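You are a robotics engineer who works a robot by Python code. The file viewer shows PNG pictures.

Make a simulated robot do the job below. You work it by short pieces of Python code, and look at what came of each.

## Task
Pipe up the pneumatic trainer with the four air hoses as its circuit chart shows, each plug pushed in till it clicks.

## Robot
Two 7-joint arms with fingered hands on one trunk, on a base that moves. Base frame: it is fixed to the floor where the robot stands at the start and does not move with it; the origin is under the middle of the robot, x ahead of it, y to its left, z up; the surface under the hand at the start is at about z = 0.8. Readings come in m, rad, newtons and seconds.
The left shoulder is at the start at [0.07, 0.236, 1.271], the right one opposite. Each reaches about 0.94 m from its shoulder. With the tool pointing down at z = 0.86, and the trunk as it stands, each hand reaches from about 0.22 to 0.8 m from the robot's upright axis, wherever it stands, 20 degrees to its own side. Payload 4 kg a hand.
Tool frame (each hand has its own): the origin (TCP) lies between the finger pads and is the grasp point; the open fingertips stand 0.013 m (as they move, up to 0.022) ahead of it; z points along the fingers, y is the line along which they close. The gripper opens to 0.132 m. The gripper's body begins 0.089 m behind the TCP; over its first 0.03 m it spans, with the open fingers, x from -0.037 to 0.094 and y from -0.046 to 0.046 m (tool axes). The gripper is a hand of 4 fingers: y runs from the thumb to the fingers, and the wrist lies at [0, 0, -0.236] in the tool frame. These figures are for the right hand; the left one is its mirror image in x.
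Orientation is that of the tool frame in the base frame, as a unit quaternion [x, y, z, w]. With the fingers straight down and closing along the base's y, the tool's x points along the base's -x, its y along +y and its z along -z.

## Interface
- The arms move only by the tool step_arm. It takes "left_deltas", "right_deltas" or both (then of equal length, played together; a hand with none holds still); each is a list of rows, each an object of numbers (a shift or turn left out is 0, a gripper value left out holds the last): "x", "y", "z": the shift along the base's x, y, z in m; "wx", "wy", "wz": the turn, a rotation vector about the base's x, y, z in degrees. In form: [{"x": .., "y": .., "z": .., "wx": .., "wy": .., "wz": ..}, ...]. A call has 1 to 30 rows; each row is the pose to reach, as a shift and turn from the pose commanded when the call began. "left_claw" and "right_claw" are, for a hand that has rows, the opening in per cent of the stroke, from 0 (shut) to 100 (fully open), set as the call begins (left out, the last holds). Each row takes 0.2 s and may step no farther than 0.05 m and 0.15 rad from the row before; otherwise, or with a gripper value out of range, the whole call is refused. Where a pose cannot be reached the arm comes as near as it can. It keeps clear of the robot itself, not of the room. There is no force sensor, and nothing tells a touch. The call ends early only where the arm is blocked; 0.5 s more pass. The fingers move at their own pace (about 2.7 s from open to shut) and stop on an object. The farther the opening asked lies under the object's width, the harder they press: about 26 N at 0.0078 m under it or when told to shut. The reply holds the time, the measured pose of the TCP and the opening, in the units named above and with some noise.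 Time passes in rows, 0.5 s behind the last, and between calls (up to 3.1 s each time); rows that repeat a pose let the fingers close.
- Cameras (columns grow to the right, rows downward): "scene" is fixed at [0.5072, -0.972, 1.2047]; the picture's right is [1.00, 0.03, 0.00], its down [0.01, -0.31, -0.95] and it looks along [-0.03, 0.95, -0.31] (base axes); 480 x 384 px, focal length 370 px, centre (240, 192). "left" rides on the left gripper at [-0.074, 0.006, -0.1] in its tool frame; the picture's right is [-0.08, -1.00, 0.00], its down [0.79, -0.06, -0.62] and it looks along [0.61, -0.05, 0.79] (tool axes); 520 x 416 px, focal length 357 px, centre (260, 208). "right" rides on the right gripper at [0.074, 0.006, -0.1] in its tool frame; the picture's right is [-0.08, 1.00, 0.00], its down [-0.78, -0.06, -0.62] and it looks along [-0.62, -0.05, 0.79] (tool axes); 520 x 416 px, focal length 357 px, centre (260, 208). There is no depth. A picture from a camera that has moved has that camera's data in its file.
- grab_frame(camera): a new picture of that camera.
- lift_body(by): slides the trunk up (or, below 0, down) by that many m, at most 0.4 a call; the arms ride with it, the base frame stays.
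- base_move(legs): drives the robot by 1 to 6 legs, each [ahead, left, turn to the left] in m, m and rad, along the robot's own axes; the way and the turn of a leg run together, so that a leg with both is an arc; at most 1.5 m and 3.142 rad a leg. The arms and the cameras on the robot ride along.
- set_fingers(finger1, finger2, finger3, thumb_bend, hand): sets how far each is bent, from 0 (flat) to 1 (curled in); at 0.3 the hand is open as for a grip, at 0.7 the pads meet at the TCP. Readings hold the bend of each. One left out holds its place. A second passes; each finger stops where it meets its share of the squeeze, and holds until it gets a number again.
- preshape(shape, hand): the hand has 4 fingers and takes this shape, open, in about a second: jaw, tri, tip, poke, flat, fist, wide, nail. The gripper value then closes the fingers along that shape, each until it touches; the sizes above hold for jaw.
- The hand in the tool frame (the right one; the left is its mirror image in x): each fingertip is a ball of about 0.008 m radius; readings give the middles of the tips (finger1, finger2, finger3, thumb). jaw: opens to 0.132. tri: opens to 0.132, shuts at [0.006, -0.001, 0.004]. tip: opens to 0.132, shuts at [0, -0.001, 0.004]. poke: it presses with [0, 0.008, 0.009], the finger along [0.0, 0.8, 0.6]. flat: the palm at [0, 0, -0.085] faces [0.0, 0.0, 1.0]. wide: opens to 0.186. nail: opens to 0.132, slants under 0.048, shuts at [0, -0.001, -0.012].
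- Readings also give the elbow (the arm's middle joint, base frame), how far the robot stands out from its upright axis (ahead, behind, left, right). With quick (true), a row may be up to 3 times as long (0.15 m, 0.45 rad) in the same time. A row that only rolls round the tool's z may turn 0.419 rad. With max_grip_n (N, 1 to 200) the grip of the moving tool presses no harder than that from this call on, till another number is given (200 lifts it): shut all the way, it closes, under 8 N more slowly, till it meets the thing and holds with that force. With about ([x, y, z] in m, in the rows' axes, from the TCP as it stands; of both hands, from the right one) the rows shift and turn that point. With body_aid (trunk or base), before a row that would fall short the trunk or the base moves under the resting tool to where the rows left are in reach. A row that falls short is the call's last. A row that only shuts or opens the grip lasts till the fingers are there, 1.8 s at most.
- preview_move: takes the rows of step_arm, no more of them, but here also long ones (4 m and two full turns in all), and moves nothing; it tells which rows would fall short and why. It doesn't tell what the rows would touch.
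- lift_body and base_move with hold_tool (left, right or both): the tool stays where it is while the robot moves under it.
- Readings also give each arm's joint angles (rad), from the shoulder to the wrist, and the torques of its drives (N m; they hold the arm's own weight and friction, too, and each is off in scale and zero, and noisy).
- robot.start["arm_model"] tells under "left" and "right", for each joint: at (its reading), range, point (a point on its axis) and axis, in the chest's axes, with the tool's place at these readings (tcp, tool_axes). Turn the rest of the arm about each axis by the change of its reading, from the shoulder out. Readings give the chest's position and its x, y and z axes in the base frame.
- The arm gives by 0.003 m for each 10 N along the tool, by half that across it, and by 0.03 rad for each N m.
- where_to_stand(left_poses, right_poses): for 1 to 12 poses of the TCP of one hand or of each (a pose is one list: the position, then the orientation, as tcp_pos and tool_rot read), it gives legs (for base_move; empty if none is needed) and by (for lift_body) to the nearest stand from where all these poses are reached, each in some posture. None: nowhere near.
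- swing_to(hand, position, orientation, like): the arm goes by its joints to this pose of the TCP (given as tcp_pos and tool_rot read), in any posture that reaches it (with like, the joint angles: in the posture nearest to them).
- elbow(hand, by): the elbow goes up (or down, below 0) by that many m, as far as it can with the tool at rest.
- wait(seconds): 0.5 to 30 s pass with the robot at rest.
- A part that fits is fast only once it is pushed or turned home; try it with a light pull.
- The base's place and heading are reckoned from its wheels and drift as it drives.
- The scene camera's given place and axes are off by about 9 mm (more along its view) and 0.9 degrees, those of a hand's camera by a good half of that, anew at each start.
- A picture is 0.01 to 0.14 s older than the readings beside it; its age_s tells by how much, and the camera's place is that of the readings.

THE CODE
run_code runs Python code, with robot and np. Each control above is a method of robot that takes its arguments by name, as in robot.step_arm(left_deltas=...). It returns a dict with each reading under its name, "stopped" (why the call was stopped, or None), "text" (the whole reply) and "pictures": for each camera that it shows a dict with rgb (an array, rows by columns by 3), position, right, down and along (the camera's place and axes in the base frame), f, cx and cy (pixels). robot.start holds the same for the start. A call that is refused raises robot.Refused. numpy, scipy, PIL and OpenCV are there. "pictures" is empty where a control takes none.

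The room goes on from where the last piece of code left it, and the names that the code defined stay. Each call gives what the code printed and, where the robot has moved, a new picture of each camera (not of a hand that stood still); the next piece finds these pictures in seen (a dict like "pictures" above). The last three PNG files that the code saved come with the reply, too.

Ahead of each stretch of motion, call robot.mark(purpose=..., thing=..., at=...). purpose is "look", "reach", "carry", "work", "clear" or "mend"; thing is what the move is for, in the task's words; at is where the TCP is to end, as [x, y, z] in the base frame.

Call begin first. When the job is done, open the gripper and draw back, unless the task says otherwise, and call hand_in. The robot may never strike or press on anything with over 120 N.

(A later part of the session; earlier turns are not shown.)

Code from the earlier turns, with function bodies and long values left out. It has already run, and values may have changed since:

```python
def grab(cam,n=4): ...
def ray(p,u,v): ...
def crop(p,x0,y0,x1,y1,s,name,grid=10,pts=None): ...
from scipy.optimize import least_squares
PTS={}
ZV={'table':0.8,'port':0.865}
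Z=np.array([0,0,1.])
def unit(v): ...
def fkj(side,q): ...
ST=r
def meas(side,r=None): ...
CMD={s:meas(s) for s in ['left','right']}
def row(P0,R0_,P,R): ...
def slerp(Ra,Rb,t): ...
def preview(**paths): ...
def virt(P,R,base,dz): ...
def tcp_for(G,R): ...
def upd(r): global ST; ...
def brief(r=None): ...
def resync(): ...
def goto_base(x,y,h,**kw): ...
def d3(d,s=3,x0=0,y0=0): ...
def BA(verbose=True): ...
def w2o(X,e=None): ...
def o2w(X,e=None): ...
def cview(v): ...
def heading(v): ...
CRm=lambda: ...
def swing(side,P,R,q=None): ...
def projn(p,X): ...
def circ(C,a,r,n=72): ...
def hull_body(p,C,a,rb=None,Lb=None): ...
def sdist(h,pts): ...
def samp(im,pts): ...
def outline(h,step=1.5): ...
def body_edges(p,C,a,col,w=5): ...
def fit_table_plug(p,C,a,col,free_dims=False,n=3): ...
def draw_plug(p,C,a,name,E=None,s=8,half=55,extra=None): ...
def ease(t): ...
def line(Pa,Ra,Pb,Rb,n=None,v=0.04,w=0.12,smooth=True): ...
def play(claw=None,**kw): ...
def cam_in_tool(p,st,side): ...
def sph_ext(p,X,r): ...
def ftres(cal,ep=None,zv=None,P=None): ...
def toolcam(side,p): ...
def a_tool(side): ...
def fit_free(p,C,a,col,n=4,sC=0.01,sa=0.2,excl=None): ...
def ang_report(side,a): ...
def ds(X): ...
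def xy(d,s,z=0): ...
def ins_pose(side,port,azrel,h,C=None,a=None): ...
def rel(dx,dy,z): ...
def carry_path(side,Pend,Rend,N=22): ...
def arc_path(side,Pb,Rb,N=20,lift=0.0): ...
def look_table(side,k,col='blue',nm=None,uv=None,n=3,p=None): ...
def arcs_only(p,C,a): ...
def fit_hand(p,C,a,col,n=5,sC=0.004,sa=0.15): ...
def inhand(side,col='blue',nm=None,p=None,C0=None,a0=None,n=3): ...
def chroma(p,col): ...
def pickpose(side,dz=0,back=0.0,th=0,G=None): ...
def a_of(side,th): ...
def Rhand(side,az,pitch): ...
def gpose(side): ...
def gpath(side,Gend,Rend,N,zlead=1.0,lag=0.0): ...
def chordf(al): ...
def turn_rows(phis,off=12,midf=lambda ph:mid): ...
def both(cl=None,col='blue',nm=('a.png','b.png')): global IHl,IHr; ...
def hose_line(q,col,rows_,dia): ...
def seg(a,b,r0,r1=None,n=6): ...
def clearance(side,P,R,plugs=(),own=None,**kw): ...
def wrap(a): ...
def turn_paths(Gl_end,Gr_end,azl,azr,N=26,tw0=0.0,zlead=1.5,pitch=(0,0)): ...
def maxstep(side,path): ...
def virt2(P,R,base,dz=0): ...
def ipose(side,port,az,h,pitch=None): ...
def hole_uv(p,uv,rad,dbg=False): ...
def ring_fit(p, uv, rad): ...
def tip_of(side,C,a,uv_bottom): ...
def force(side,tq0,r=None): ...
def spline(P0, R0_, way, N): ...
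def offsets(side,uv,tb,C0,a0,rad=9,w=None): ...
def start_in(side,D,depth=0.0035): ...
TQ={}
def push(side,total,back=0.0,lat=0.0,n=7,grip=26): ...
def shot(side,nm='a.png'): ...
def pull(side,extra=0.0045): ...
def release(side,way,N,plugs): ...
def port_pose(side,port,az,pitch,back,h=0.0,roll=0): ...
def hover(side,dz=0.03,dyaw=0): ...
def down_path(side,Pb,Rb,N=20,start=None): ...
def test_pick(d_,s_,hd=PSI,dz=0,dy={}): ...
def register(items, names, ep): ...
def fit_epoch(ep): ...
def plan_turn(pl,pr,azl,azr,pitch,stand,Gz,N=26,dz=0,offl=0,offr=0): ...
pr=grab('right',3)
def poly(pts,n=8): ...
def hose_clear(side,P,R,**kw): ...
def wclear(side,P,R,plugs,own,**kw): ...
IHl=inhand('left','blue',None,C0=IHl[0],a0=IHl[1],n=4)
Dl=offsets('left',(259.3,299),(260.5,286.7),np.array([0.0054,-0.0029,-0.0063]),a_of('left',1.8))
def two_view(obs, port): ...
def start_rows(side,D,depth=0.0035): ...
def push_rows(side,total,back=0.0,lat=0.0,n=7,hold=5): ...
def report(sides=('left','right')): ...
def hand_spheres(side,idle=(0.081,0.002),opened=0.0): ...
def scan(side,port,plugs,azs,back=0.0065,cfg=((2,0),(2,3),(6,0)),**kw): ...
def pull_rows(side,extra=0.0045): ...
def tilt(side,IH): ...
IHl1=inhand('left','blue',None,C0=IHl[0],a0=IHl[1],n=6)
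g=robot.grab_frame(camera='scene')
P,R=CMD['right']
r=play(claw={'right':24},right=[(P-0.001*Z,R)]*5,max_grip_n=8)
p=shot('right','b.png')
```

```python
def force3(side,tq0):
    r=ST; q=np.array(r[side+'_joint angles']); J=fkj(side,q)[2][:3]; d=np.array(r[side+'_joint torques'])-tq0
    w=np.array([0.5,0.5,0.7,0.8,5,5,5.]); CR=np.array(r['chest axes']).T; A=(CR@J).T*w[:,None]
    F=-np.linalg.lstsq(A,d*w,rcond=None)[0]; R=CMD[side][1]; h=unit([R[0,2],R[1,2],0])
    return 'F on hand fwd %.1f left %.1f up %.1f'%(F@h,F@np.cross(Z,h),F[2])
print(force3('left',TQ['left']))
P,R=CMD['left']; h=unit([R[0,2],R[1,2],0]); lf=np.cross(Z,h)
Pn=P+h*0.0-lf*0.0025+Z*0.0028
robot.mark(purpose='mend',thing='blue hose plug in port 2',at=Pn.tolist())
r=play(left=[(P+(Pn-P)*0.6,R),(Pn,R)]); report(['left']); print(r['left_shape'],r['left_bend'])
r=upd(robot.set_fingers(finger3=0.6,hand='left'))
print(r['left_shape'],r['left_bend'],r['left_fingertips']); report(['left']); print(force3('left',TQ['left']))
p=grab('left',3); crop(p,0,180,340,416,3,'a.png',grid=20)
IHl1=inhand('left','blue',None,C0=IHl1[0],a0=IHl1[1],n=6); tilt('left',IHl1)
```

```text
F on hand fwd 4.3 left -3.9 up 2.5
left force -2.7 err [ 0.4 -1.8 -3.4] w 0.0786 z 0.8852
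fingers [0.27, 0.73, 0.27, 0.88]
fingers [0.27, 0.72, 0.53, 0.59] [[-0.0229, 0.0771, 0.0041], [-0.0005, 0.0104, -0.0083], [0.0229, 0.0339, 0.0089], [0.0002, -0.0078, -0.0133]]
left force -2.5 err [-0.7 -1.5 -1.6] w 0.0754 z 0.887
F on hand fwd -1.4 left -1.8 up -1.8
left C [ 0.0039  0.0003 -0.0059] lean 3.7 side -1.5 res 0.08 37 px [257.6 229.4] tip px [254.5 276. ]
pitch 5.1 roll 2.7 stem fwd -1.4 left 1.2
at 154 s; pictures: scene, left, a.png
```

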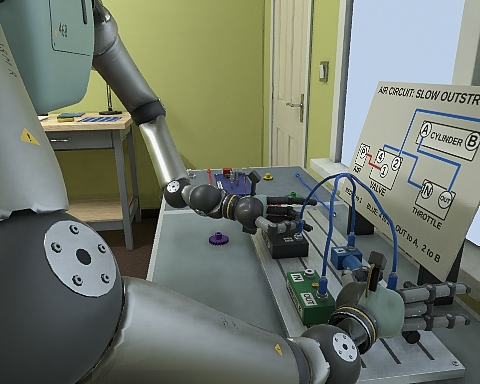

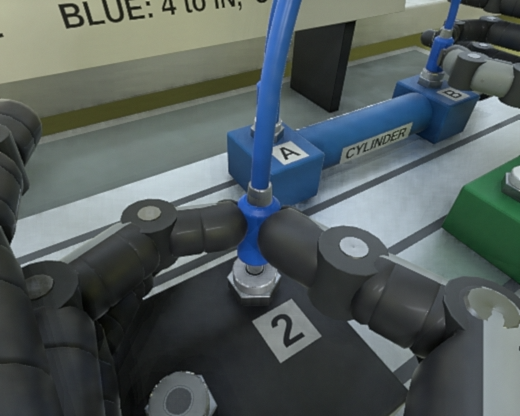

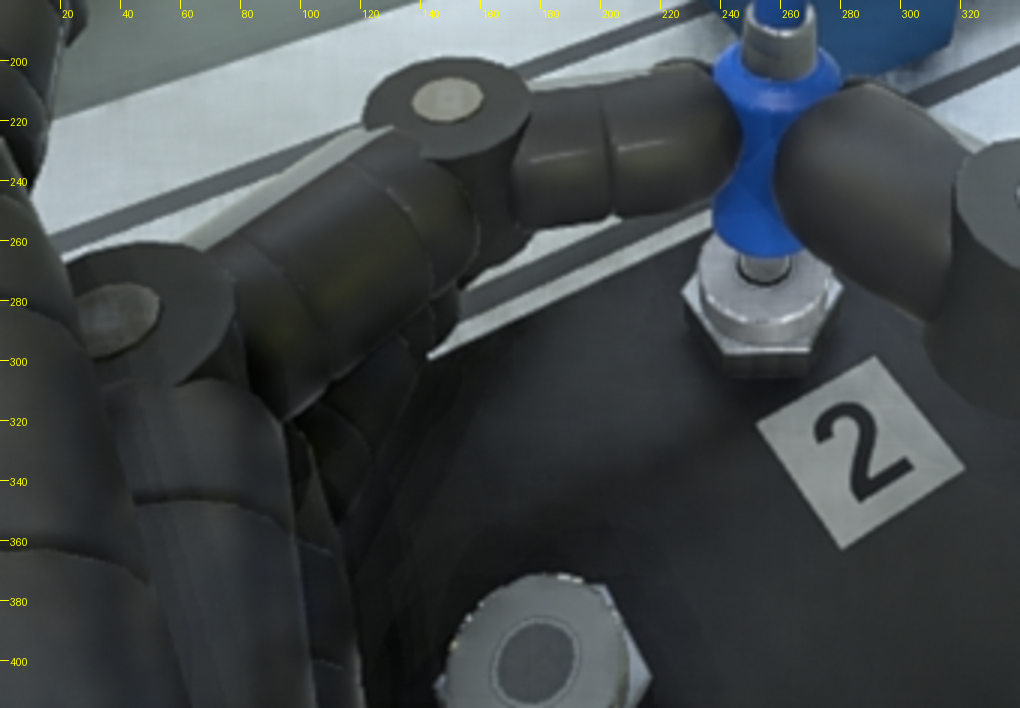

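```python
def press(side,total,back=0.0,left=0.0,n=5,dR=None):
    P,R=CMD[side]; h=unit([R[0,2],R[1,2],0]); dl=-h*back+np.cross(Z,h)*left
    rows=[(P+dl*min(1,(i+1)/2)-Z*total*(i+1)/n,R) for i in range(n)]
    r=play(**{side:rows}); report([side]); print(force3(side,TQ[side]),r[side+'_bend'],r[side+'_fingertips']); return r
robot.mark(purpose='work',thing='blue hose plug into port 2',at=(CMD['left'][0]-Z*0.0125).tolist())
r=press('left',0.014,back=0.0003,left=-0.0008)
shot('left','a.png')
IHl1=inhand('left','blue',None,C0=IHl1[0],a0=IHl1[1],n=6); tilt('left',IHl1)
```

```text
left force 10.7 err [ 0.8 -0.6  5.9] w 0.0751 z 0.8805
F on hand fwd 0.6 left -3.6 up 11.5 [0.27, 0.72, 0.53, 0.58] [[-0.0229, 0.0771, 0.0041], [0.0003, 0.013, -0.0089], [0.0229, 0.0339, 0.0089], [-0.0002, -0.0076, -0.0149]]
left C [ 0.0017  0.0007 -0.0048] lean -4.0 side -3.1 res 0.09 27 px [256.7 222.5] tip px [255.4 277. ]
pitch 4.5 roll 2.7 stem fwd -8.5 left -0.4
at 155 s; pictures: scene, left, a.png
```

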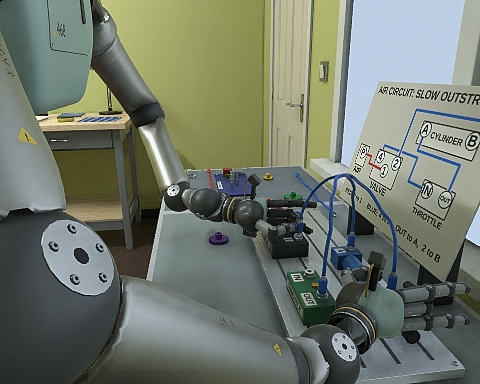

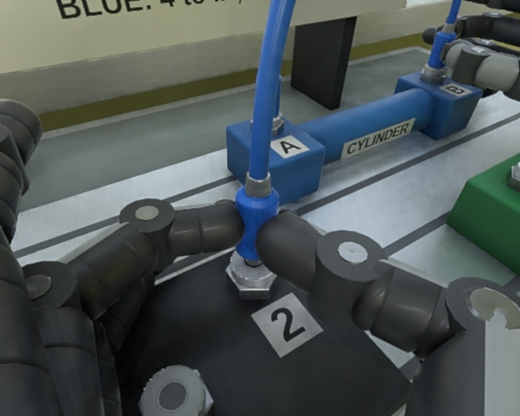

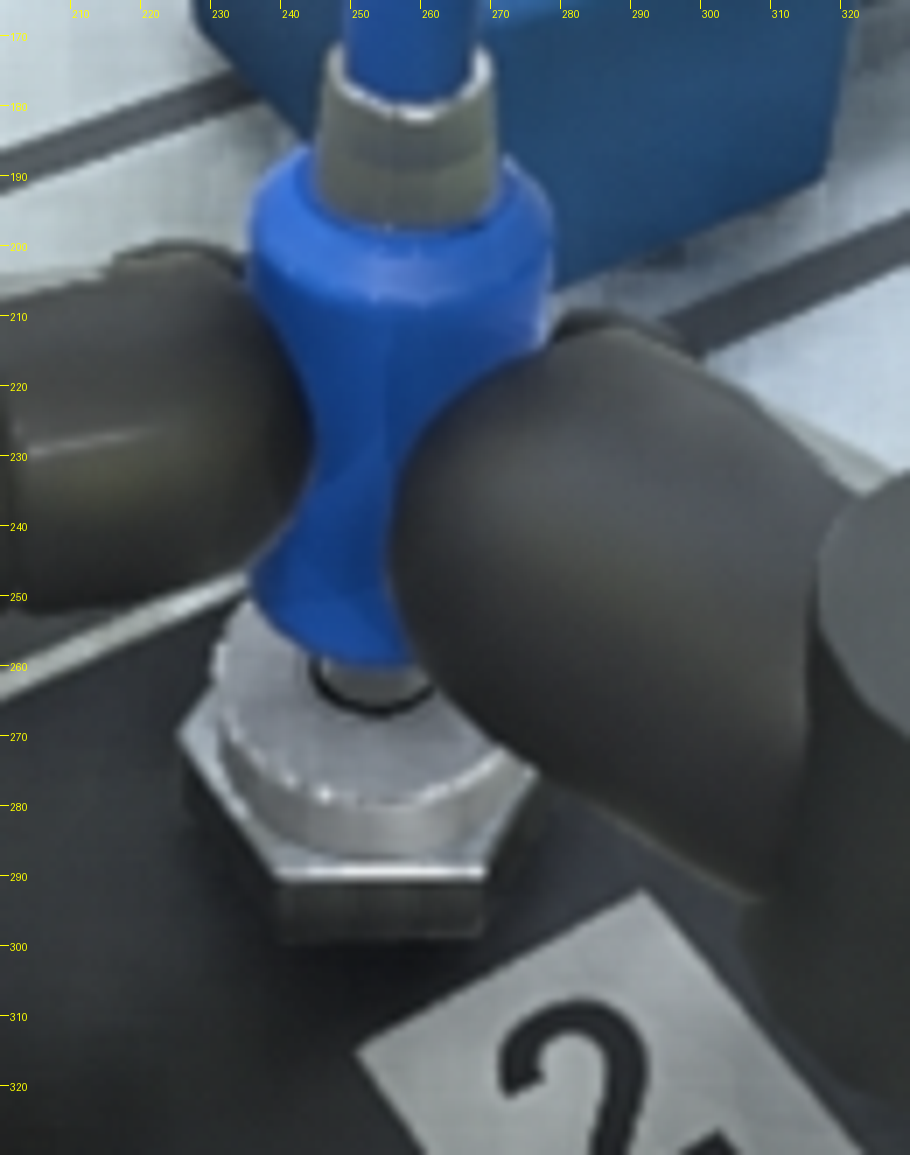

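```python
p=grab('left',4); q=toolcam('left',p); Pm,Rm=meas('left')
def ring_fit(side,p,pts,z=None):
    # centre of the fitting's top ring (r 8.35 mm) in the tool frame, from edge pixels
    q=toolcam(side,p); Pm,Rm=meas(side); z=ZV['port'] if z is None else z; X=[]
    for uv in pts:
        o,d=ray(q,*uv); o=Pm+Rm@o; d=Rm@d; X.append(o+d*(z-o[2])/d[2])
    X=np.array(X); s=least_squares(lambda c:np.linalg.norm(X[:,:2]-c,axis=1)-0.00835,X[:,:2].mean(0)+Rm[:2,2]*0.004)
    return np.r_[s.x,z],s.fun
H,res=ring_fit('left',p,[(230.3,259),(231.5,267),(237,274),(246.5,278.5),(254,279.7),(263,277.5),(271,272)])
print(H,res.round(4),'tool',Rm.T@(H-Pm),'model',w2o(PTS['2']))
Gt=np.array([0,-0.0028,-0.0058]); P,R=CMD['left']
print('G meas',Pm+Rm@Gt,'G cmd',P+R@Gt)
Rh=ipose('left','2',-35,0.011,5)[1]; print('hover estimate',np.array([0.6139,-0.2366,0.9018])+Rh@np.array([0.0308,-0.0028,-0.0056])+Dl)
```

```text
[ 0.6053 -0.2353  0.8609] [-0.     -0.0001 -0.     -0.      0.0002 -0.     -0.0001] tool [ 0.0201  0.0008 -0.0049] model [ 0.6052 -0.2356  0.8609]
G meas [ 0.6041 -0.2397  0.8808] G cmd [ 0.6033 -0.2391  0.875 ]
hover estimate [ 0.6042 -0.2354  0.861 ]
at 155 s; pictures: none, as the robot has not moved
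```

```python
H2=np.array([0.6049,-0.2354,0.861]); P,R=CMD['left']
Pn=H2*[1,1,0]+Z*0.8965-R@Gt
rows=[(P+(Pn-P)*np.array([a,a,b]),R) for a,b in [(0.3,0.27),(0.7,0.4),(1,0.62),(1,0.85),(1,1)]]
robot.mark(purpose='mend',thing='blue hose plug in port 2',at=Pn.tolist())
r=play(claw={'left':10},left=rows,max_grip_n=8); report(['left']); print(r['left_shape'],r['left_bend'],r['left_fingertips'])
p=grab('left',3); crop(p,190,170,340,340,6,'a.png')
```

```text
left force 0.0 err [-0.5  0.3 -1.6] w 0.0286 z 0.8945
nail [0.13, 0.76, 0.21, 0.42] [[-0.0233, 0.0911, -0.0022], [0.0, 0.0059, -0.0144], [0.023, 0.0841, 0.0014], [0.0007, -0.0311, -0.0087]]
at 157 s; pictures: scene, left, a.png
```

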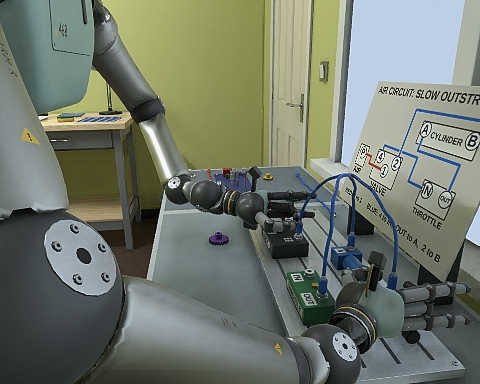

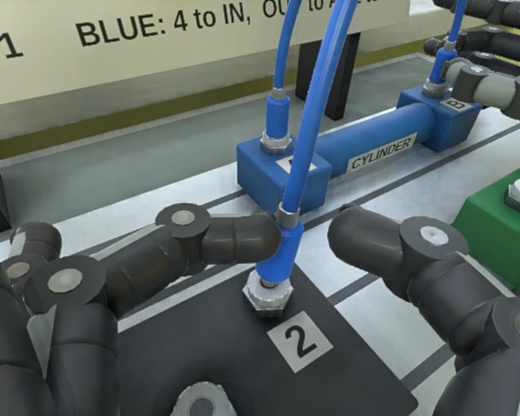

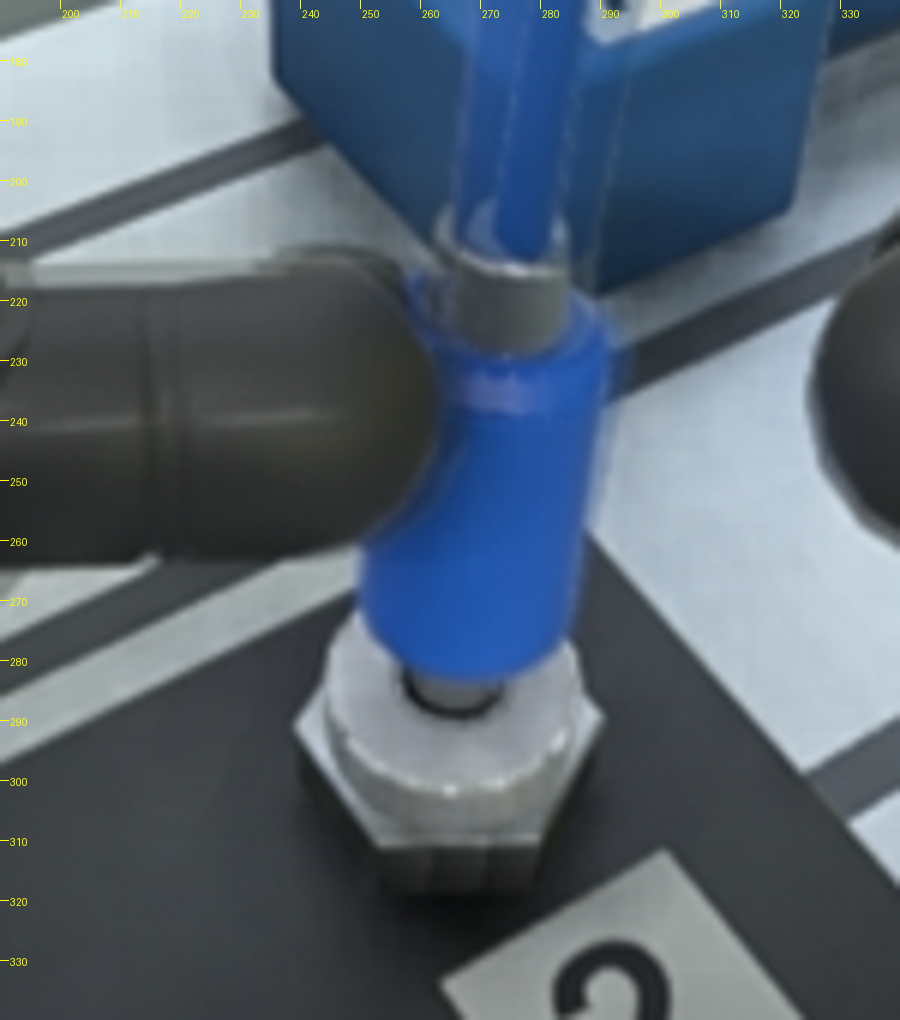

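```python
p=grab('left',3); crop(p,170,170,370,340,5,'a.png')
q=toolcam('left',p); Ct,at,E,e=fit_free(q,np.array([0.016,-0.0028,-0.0058]),a_of('left',5),'blue'); print(Ct,ang_report('left',at),e); tilt('left',(Ct,at))
draw_plug(q,Ct,at,'b.png',E,s=6,half=60)
```

```text
[ 0.012  -0.0069 -0.0085] lean 25.7 side -3.9 0.26679978488371603
pitch 5.2 roll 2.9 stem fwd 20.0 left -1.3
at 159 s; pictures: a.png, b.png
```

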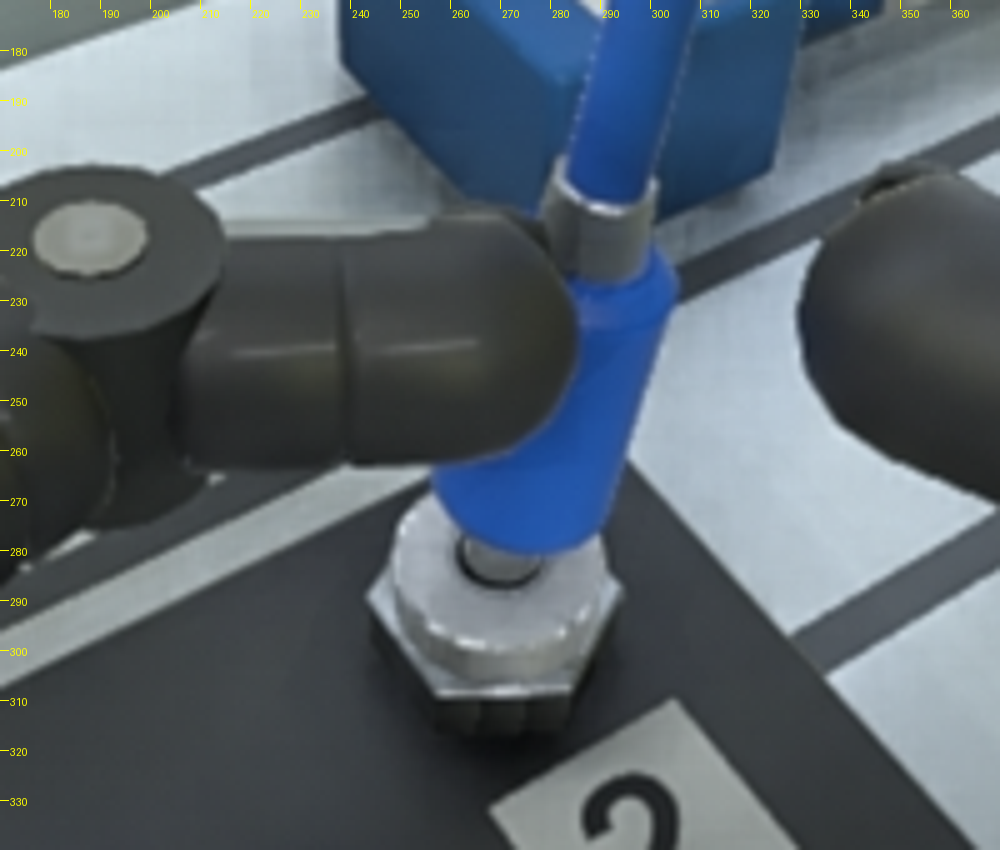

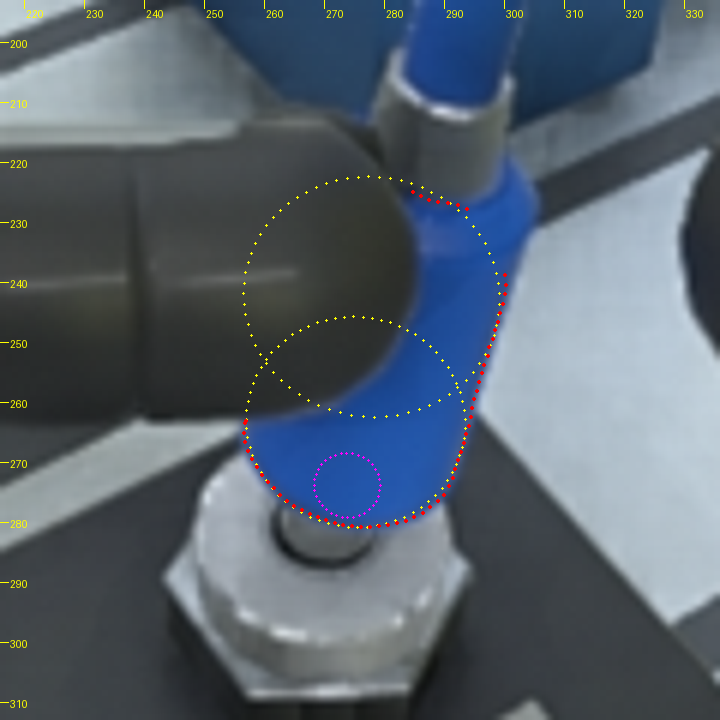

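```python
r=upd(robot.wait(seconds=0.5)); report(['left']); print(r['left_shape'],r['left_bend'],r['left_fingertips']); print(force3('left',TQ['left']))
print(r['right_bend'],r['right_fingertips'])
p=grab('left',3); crop(p,170,170,370,340,5,'a.png')
```

```text
left force 0.7 err [-0.   1.9 -1.3] w 0.0214 z 0.8948
nail [0.17, 0.79, 0.16, 0.42] [[-0.0234, 0.0877, -0.0024], [-0.0001, -0.0002, -0.0132], [0.0227, 0.088, -0.0008], [0.0007, -0.0311, -0.0087]]
F on hand fwd 0.5 left 2.4 up 0.1
[0.08, 0.65, 0.0, 0.5] [[0.0233, 0.0949, -0.0063], [0.0, 0.0233, -0.011], [-0.023, 0.101, -0.012], [-0.0006, -0.0258, -0.0128]]
at 162 s; pictures: scene, a.png
```

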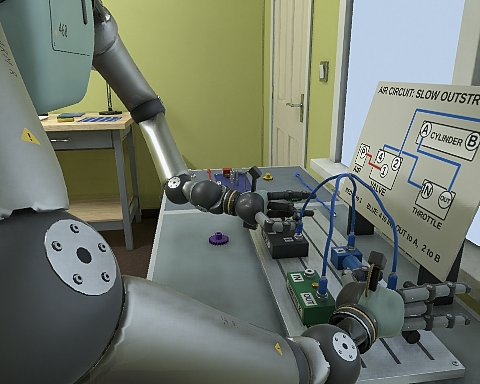

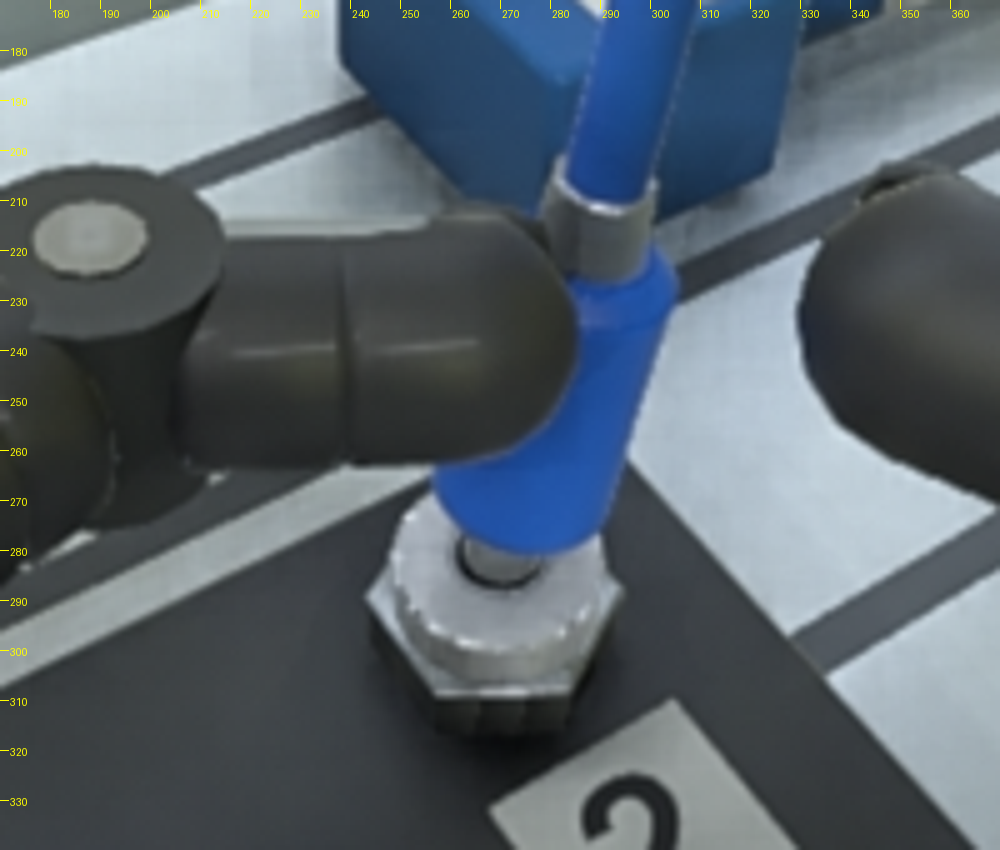

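```python
P,R=CMD['left']
r=play(claw={'left':23},left=[(P+Z*0.001,R)]*4,max_grip_n=8); report(['left']); print(r['left_shape'],r['left_bend'],r['left_fingertips'])
```

```text
left force -0.0 err [ 0.5 -1.  -1.4] w 0.0291 z 0.8957
nail [0.02, 0.65, 0.02, 0.5] [[-0.0235, 0.1012, -0.0114], [0.0, 0.0248, -0.0099], [0.023, 0.1019, -0.0119], [0.0001, -0.0249, -0.0118]]
at 165 s; pictures: scene, left
```

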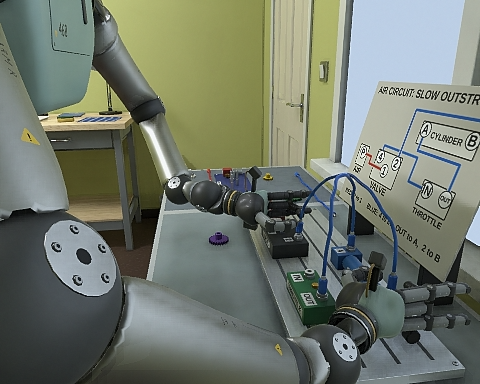

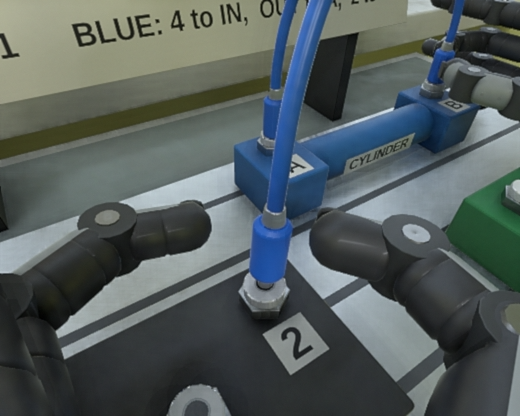

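```python
p=grab('left',3); crop(p,170,170,370,340,5,'a.png')
q=toolcam('left',p); Ct,at,E,e=fit_free(q,np.array([0.016,-0.0028,-0.0058]),a_of('left',5),'blue'); print(Ct,ang_report('left',at),e); tilt('left',(Ct,at))
draw_plug(q,Ct,at,'b.png',E,s=6,half=60)
```

```text
[ 0.0158 -0.005  -0.0024] lean -2.0 side 0.1 0.18226040538604593
pitch 5.1 roll 2.9 stem fwd -7.0 left 3.0
at 165 s; pictures: a.png, b.png
```

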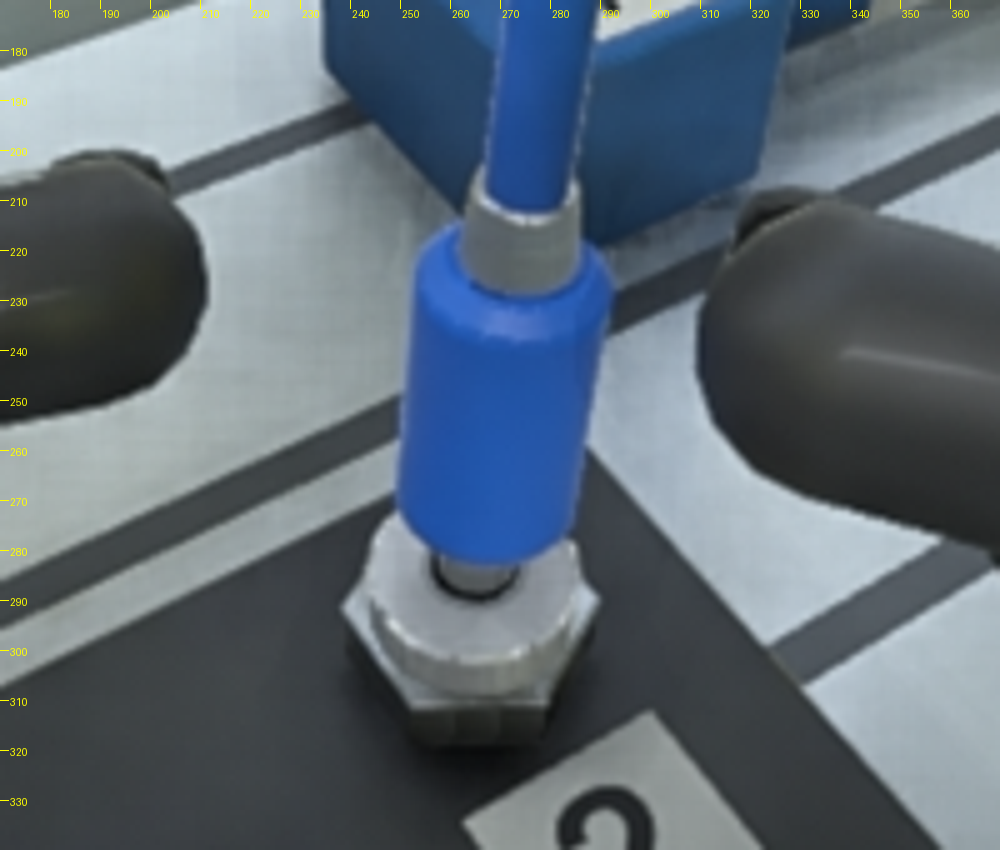

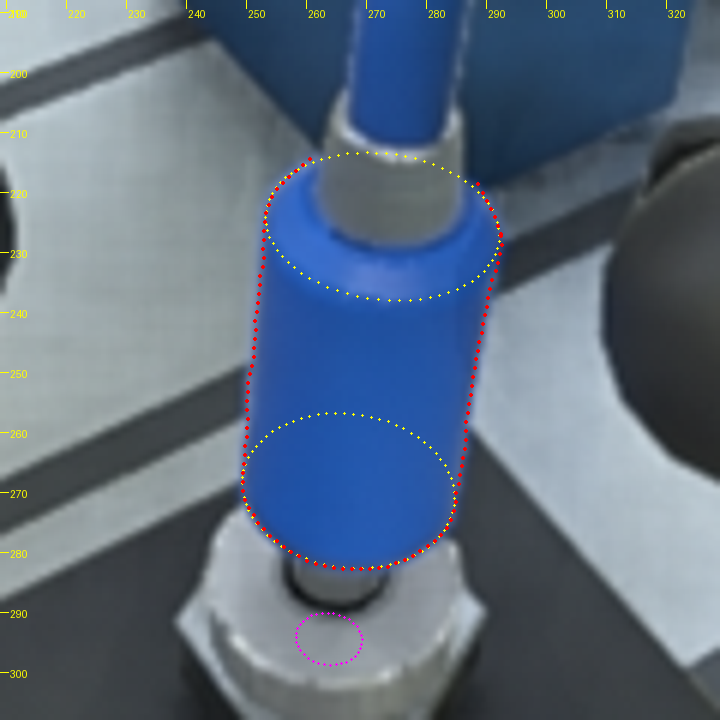

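```python
P,R=CMD['left']; Pn=P+R@np.array([-0.0008,-0.0025,0.0038])
robot.mark(purpose='reach',thing='blue hose plug in port 2',at=Pn.tolist())
r=play(claw={'left':0},left=[(Pn,R)]*6,max_grip_n=9); report(['left']); print(r['left_shape'],r['left_bend'],r['left_fingertips']); print(force3('left',TQ['left']))
p=grab('left',2); crop(p,170,170,370,340,5,'a.png')
```

```text
left force 1.1 err [ 0.7 -0.6 -0.7] w 0.0027 z 0.8968
nail [0.03, 0.75, 0.02, 0.89] [[-0.0229, 0.1001, -0.0091], [-0.0005, 0.0069, -0.0109], [0.023, 0.1019, -0.0119], [0.0002, -0.0142, -0.0123]]
F on hand fwd 0.3 left -0.1 up 1.1
at 167 s; pictures: scene, left, a.png
```

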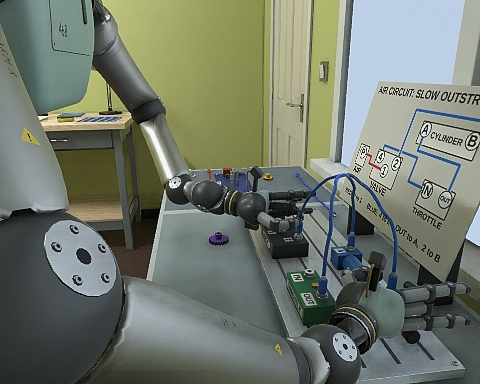

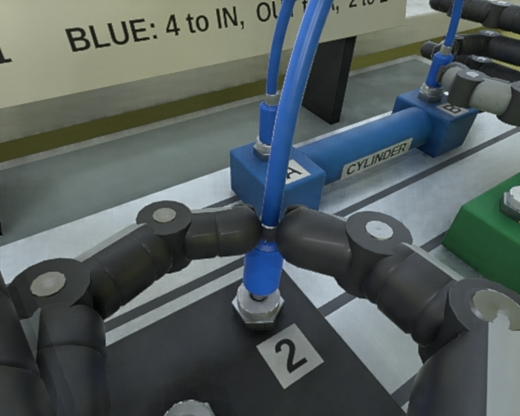

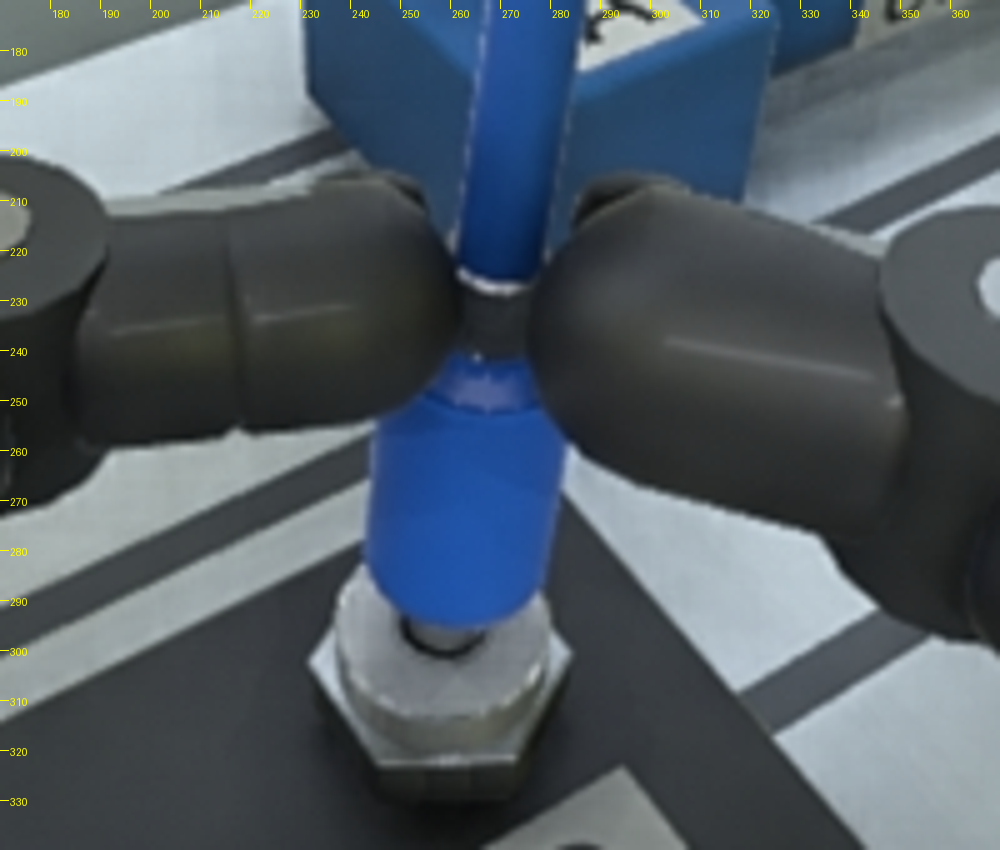

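```python
p=grab('left',5); crop(p,215,185,315,325,8,'a.png')
Pm,Rm=meas('left')
H,res=ring_fit('left',p,[(237.3,296),(239.5,305),(246,311),(257,314),(268,311.5),(276,306),(280,298)])
print(H,res.round(4),'tool',Rm.T@(H-Pm))
p=grab('scene',6); crop(p,265,190,325,250,14,'b.png')
```

```text
[ 0.6048 -0.2359  0.8609] [-0.0002  0.0002  0.0002  0.     -0.0002 -0.      0.0002] tool [ 0.0366 -0.0024 -0.0072]
at 167 s; pictures: a.png, b.png
```

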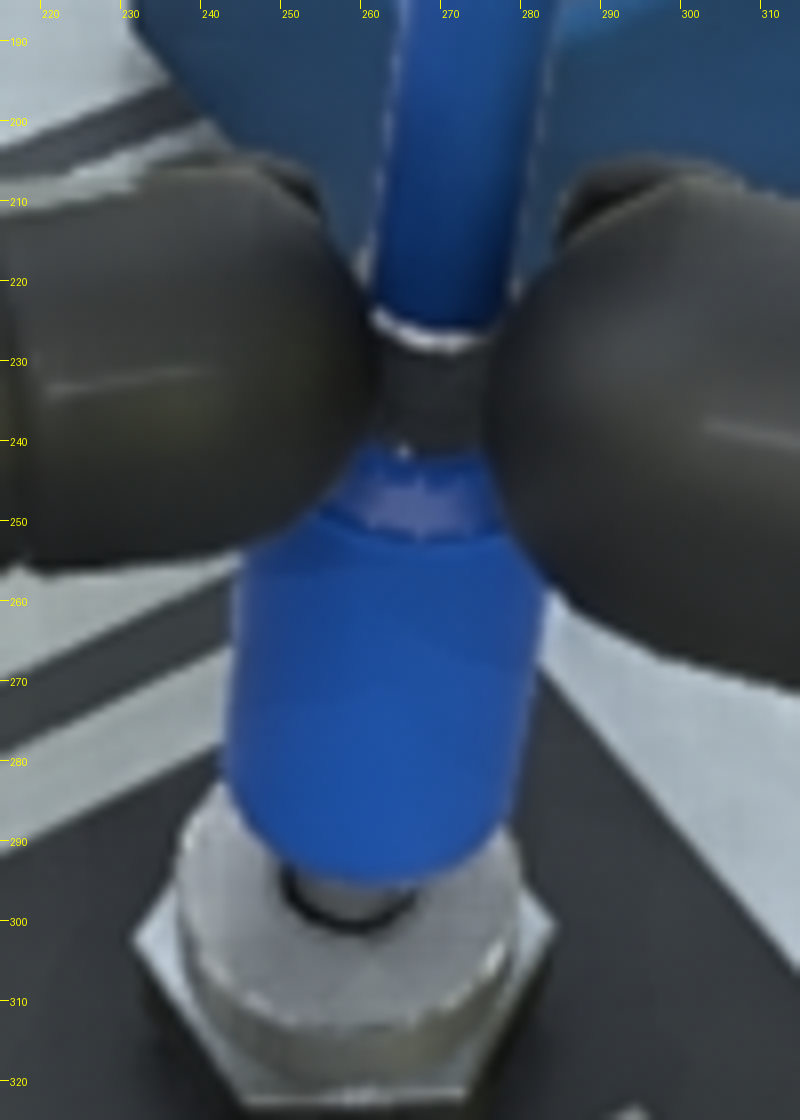

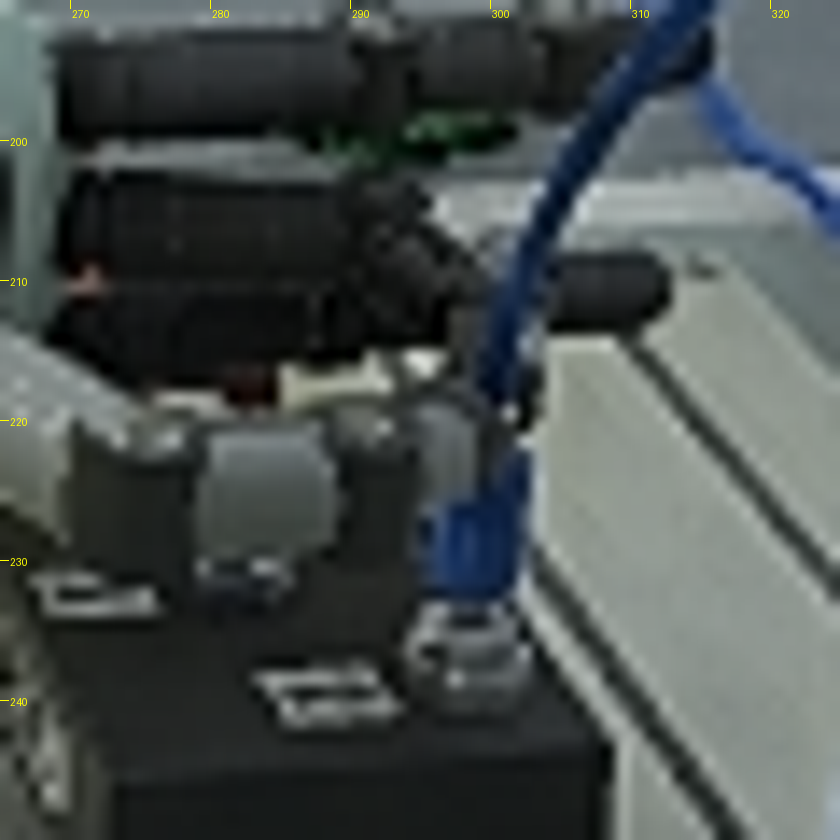

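```python
P,R=CMD['left']; h=unit([R[0,2],R[1,2],0]); lf=np.cross(Z,h); dl=-h*0.0048+lf*0.0026
rows=[(P+dl*t-Z*0.002*t,R) for t in [0.3,0.6,0.85,1,1]]+[(P+dl-Z*(0.002+0.0135*(i+1)/6),R) for i in range(6)]
robot.mark(purpose='work',thing='blue hose plug into port 2',at=(P+dl-Z*0.009).tolist())
r=play(left=rows,max_grip_n=26); report(['left']); print(r['left_bend'],r['left_fingertips']); print(force3('left',TQ['left']))
p=shot('left','a.png')
```

```text
left force 14.6 err [ 3.2 -1.9  7.3] w 0.0 z 0.8893
[0.17, 0.76, 0.26, 0.88] [[-0.0236, 0.0857, 0.0012], [0.0003, 0.0049, -0.009], [0.0234, 0.0777, 0.0046], [-0.0001, -0.0136, -0.0114]]
F on hand fwd 9.2 left -4.5 up 14.7
at 170 s; pictures: scene, left, a.png
```

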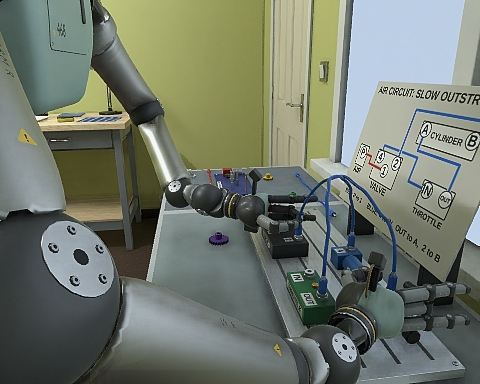

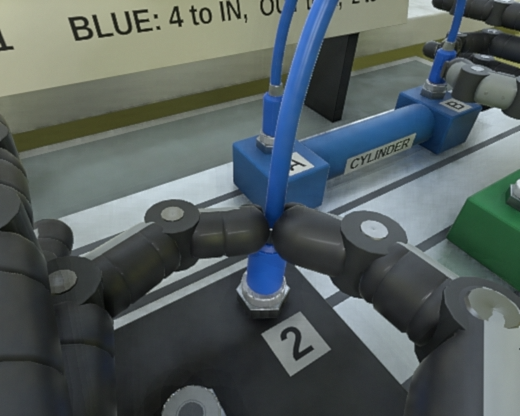

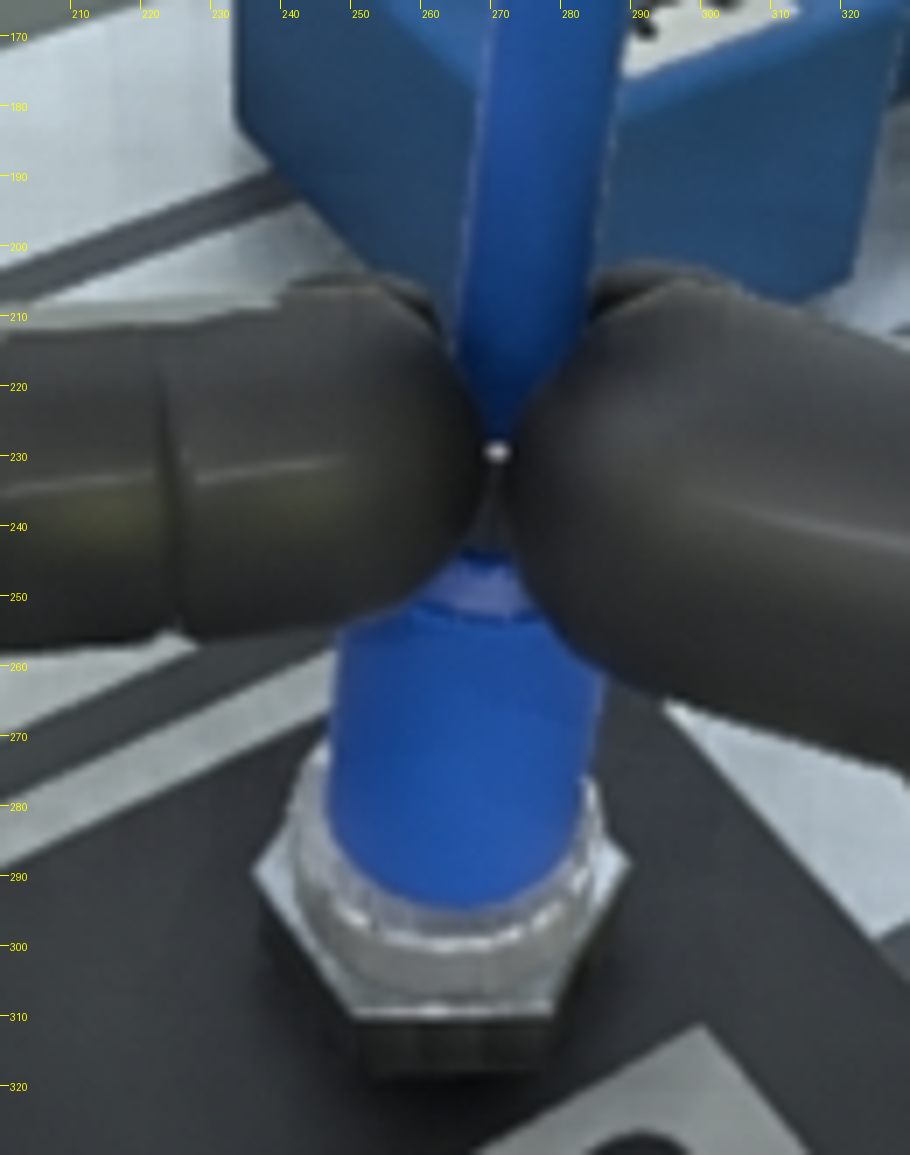

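```python
robot.mark(purpose='work',thing='blue hose plug in port 2 (pull test)',at=meas('left')[0].tolist())
r=play(left=pull_rows('left',0.005)); report(['left']); print(force3('left',TQ['left']))
p=shot('left','a.png')
```

```text
left force -9.4 err [ 0.7  0.6 -2.8] w 0.0 z 0.8915
F on hand fwd -3.0 left 1.8 up -9.5
at 171 s; pictures: scene, a.png
```

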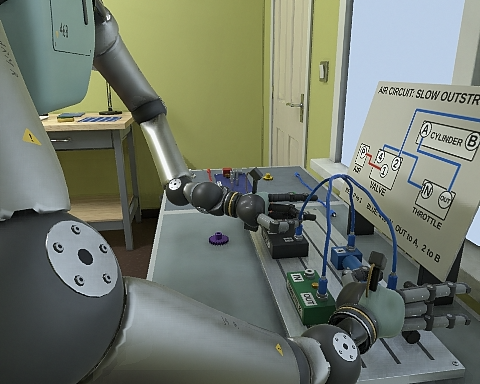

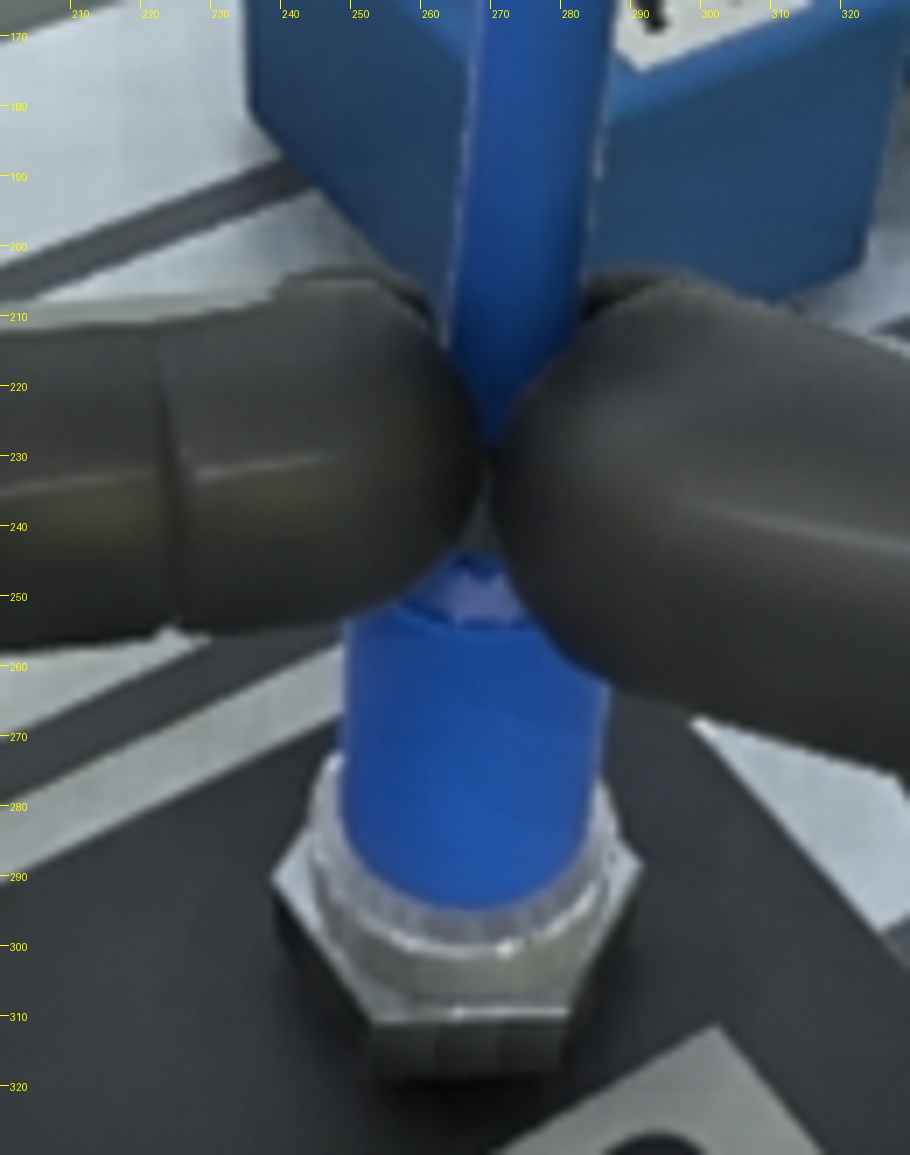

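```python
ps_=grab('scene',6); crop(ps_,285,140,365,215,12,'a.png'); crop(pr,0,80,130,230,6,'b.png')
pl3=['A','OUT','B','2']
for idle in [(0.0775,0.0035),(0.10,-0.01)]:
    scan('left','4',pl3,[-50,-40,-30,-20,-10,0],back=0.005,cfg=((2,0),(5,2)),idle=idle)
    scan('right','IN',pl3,[-60,-50,-40,-30,-20,-10,0,20,40,60],back=0.005,cfg=((2,0),(5,3)),idle=idle)
    scan('left','P',pl3+['4','IN'],[-60,-45,-30,-15,0],back=0.005,cfg=((2,0),),idle=idle)
    scan('right','1',pl3+['4','IN','P'],[-30,-20,-10,0,10,20,30],back=0.005,cfg=((2,0),(5,3)),idle=idle)
```

```text
left 4 ['A', 'OUT', 'B', '2'] {'idle': (0.0775, 0.0035)}
  p2 r0 -50:-4.8(box1) -40:-2.3(box1) -30:1.5(box1) -20:2.0(box1) -10:-1.1(box1) 0:-2.3(box1)
  p5 r2 -50:1.1(box1) -40:2.7(box1) -30:4.9(box1) -20:3.5(box1) -10:1.1(box1) 0:0.0(box1)
right IN ['A', 'OUT', 'B', '2'] {'idle': (0.0775, 0.0035)}
  p2 r0 -60:9.3 -50:12.6 -40:2.5(box3) -30:-2.4(box3) -20:-2.4(box3) -10:-2.4(box3) 0:-8.5(OUT) 20:-13.7(OUT) 40:-13.6(OUT) 60:-4.4(OUT)
  p5 r3 -60:13.4 -50:15.2 -40:5.9(box3) -30:1.4(box3) -20:1.4(box3) -10:-1.0(OUT) 0:-7.3(OUT) 20:-11.2(OUT) 40:-12.4(OUT) 60:-4.3(OUT)
left P ['A', 'OUT', 'B', '2', '4', 'IN'] {'idle': (0.0775, 0.0035)}
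  p2 r0 -60:18.7 -45:18.7 -30:18.7 -15:18.7 0:18.4
right 1 ['A', 'OUT', 'B', '2', '4', 'IN', 'P'] {'idle': (0.0775, 0.0035)}
  p2 r0 -30:0.8(box0) -20:-1.3(box0) -10:-1.6(box0) 0:-1.7(box0) 10:-1.5(box0) 20:-1.3(box0) 30:-2.0(box0)
  p5 r3 -30:4.7(box0) -20:3.2(box0) -10:2.9(box0) 0:3.1(box0) 10:3.5(box0) 20:4.0(box0) 30:2.0(box0)
left 4 ['A', 'OUT', 'B', '2'] {'idle': (0.1, -0.01)}
  p2 r0 -50:-4.8(box1) -40:-2.3(box1) -30:-1.3(box1) -20:-1.5(box1) -10:-1.7(box1) 0:-11.5(P)
  p5 r2 -50:1.1(box1) -40:2.7(box1) -30:3.2(box1) -20:2.7(box1) -10:-2.5(P) 0:-10.0(P)
right IN ['A', 'OUT', 'B', '2'] {'idle': (0.1, -0.01)}
  p2 r0 -60:9.3 -50:19.7 -40:19.7 -30:12.4 -20:2.6(box3) -10:-1.5(box3) 0:-1.5(box3) 20:-1.4(box3) 40:-13.6(OUT) 60:-4.4(OUT)
  p5 r3 -60:13.4 -50:19.4 -40:19.4 -30:15.7 -20:7.3 -10:4.4(box3) 0:4.4(box3) 20:3.5(OUT) 40:-12.4(OUT) 60:-4.3(OUT)
left P ['A', 'OUT', 'B', '2', '4', 'IN'] {'idle': (0.1, -0.01)}
  p2 r0 -60:18.7 -45:18.7 -30:18.7 -15:18.7 0:18.7
right 1 ['A', 'OUT', 'B', '2', '4', 'IN', 'P'] {'idle': (0.1, -0.01)}
  p2 r0 -30:11.7 -20:14.0 -10:8.3 0:4.8(box0) 10:3.0(box0) 20:3.9(box0) 30:5.9(box0)
  p5 r3 -30:11.8 -20:17.5 -10:12.6 0:9.7 10:8.3 20:9.1 30:8.9
at 171 s; pictures: a.png, b.png
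```

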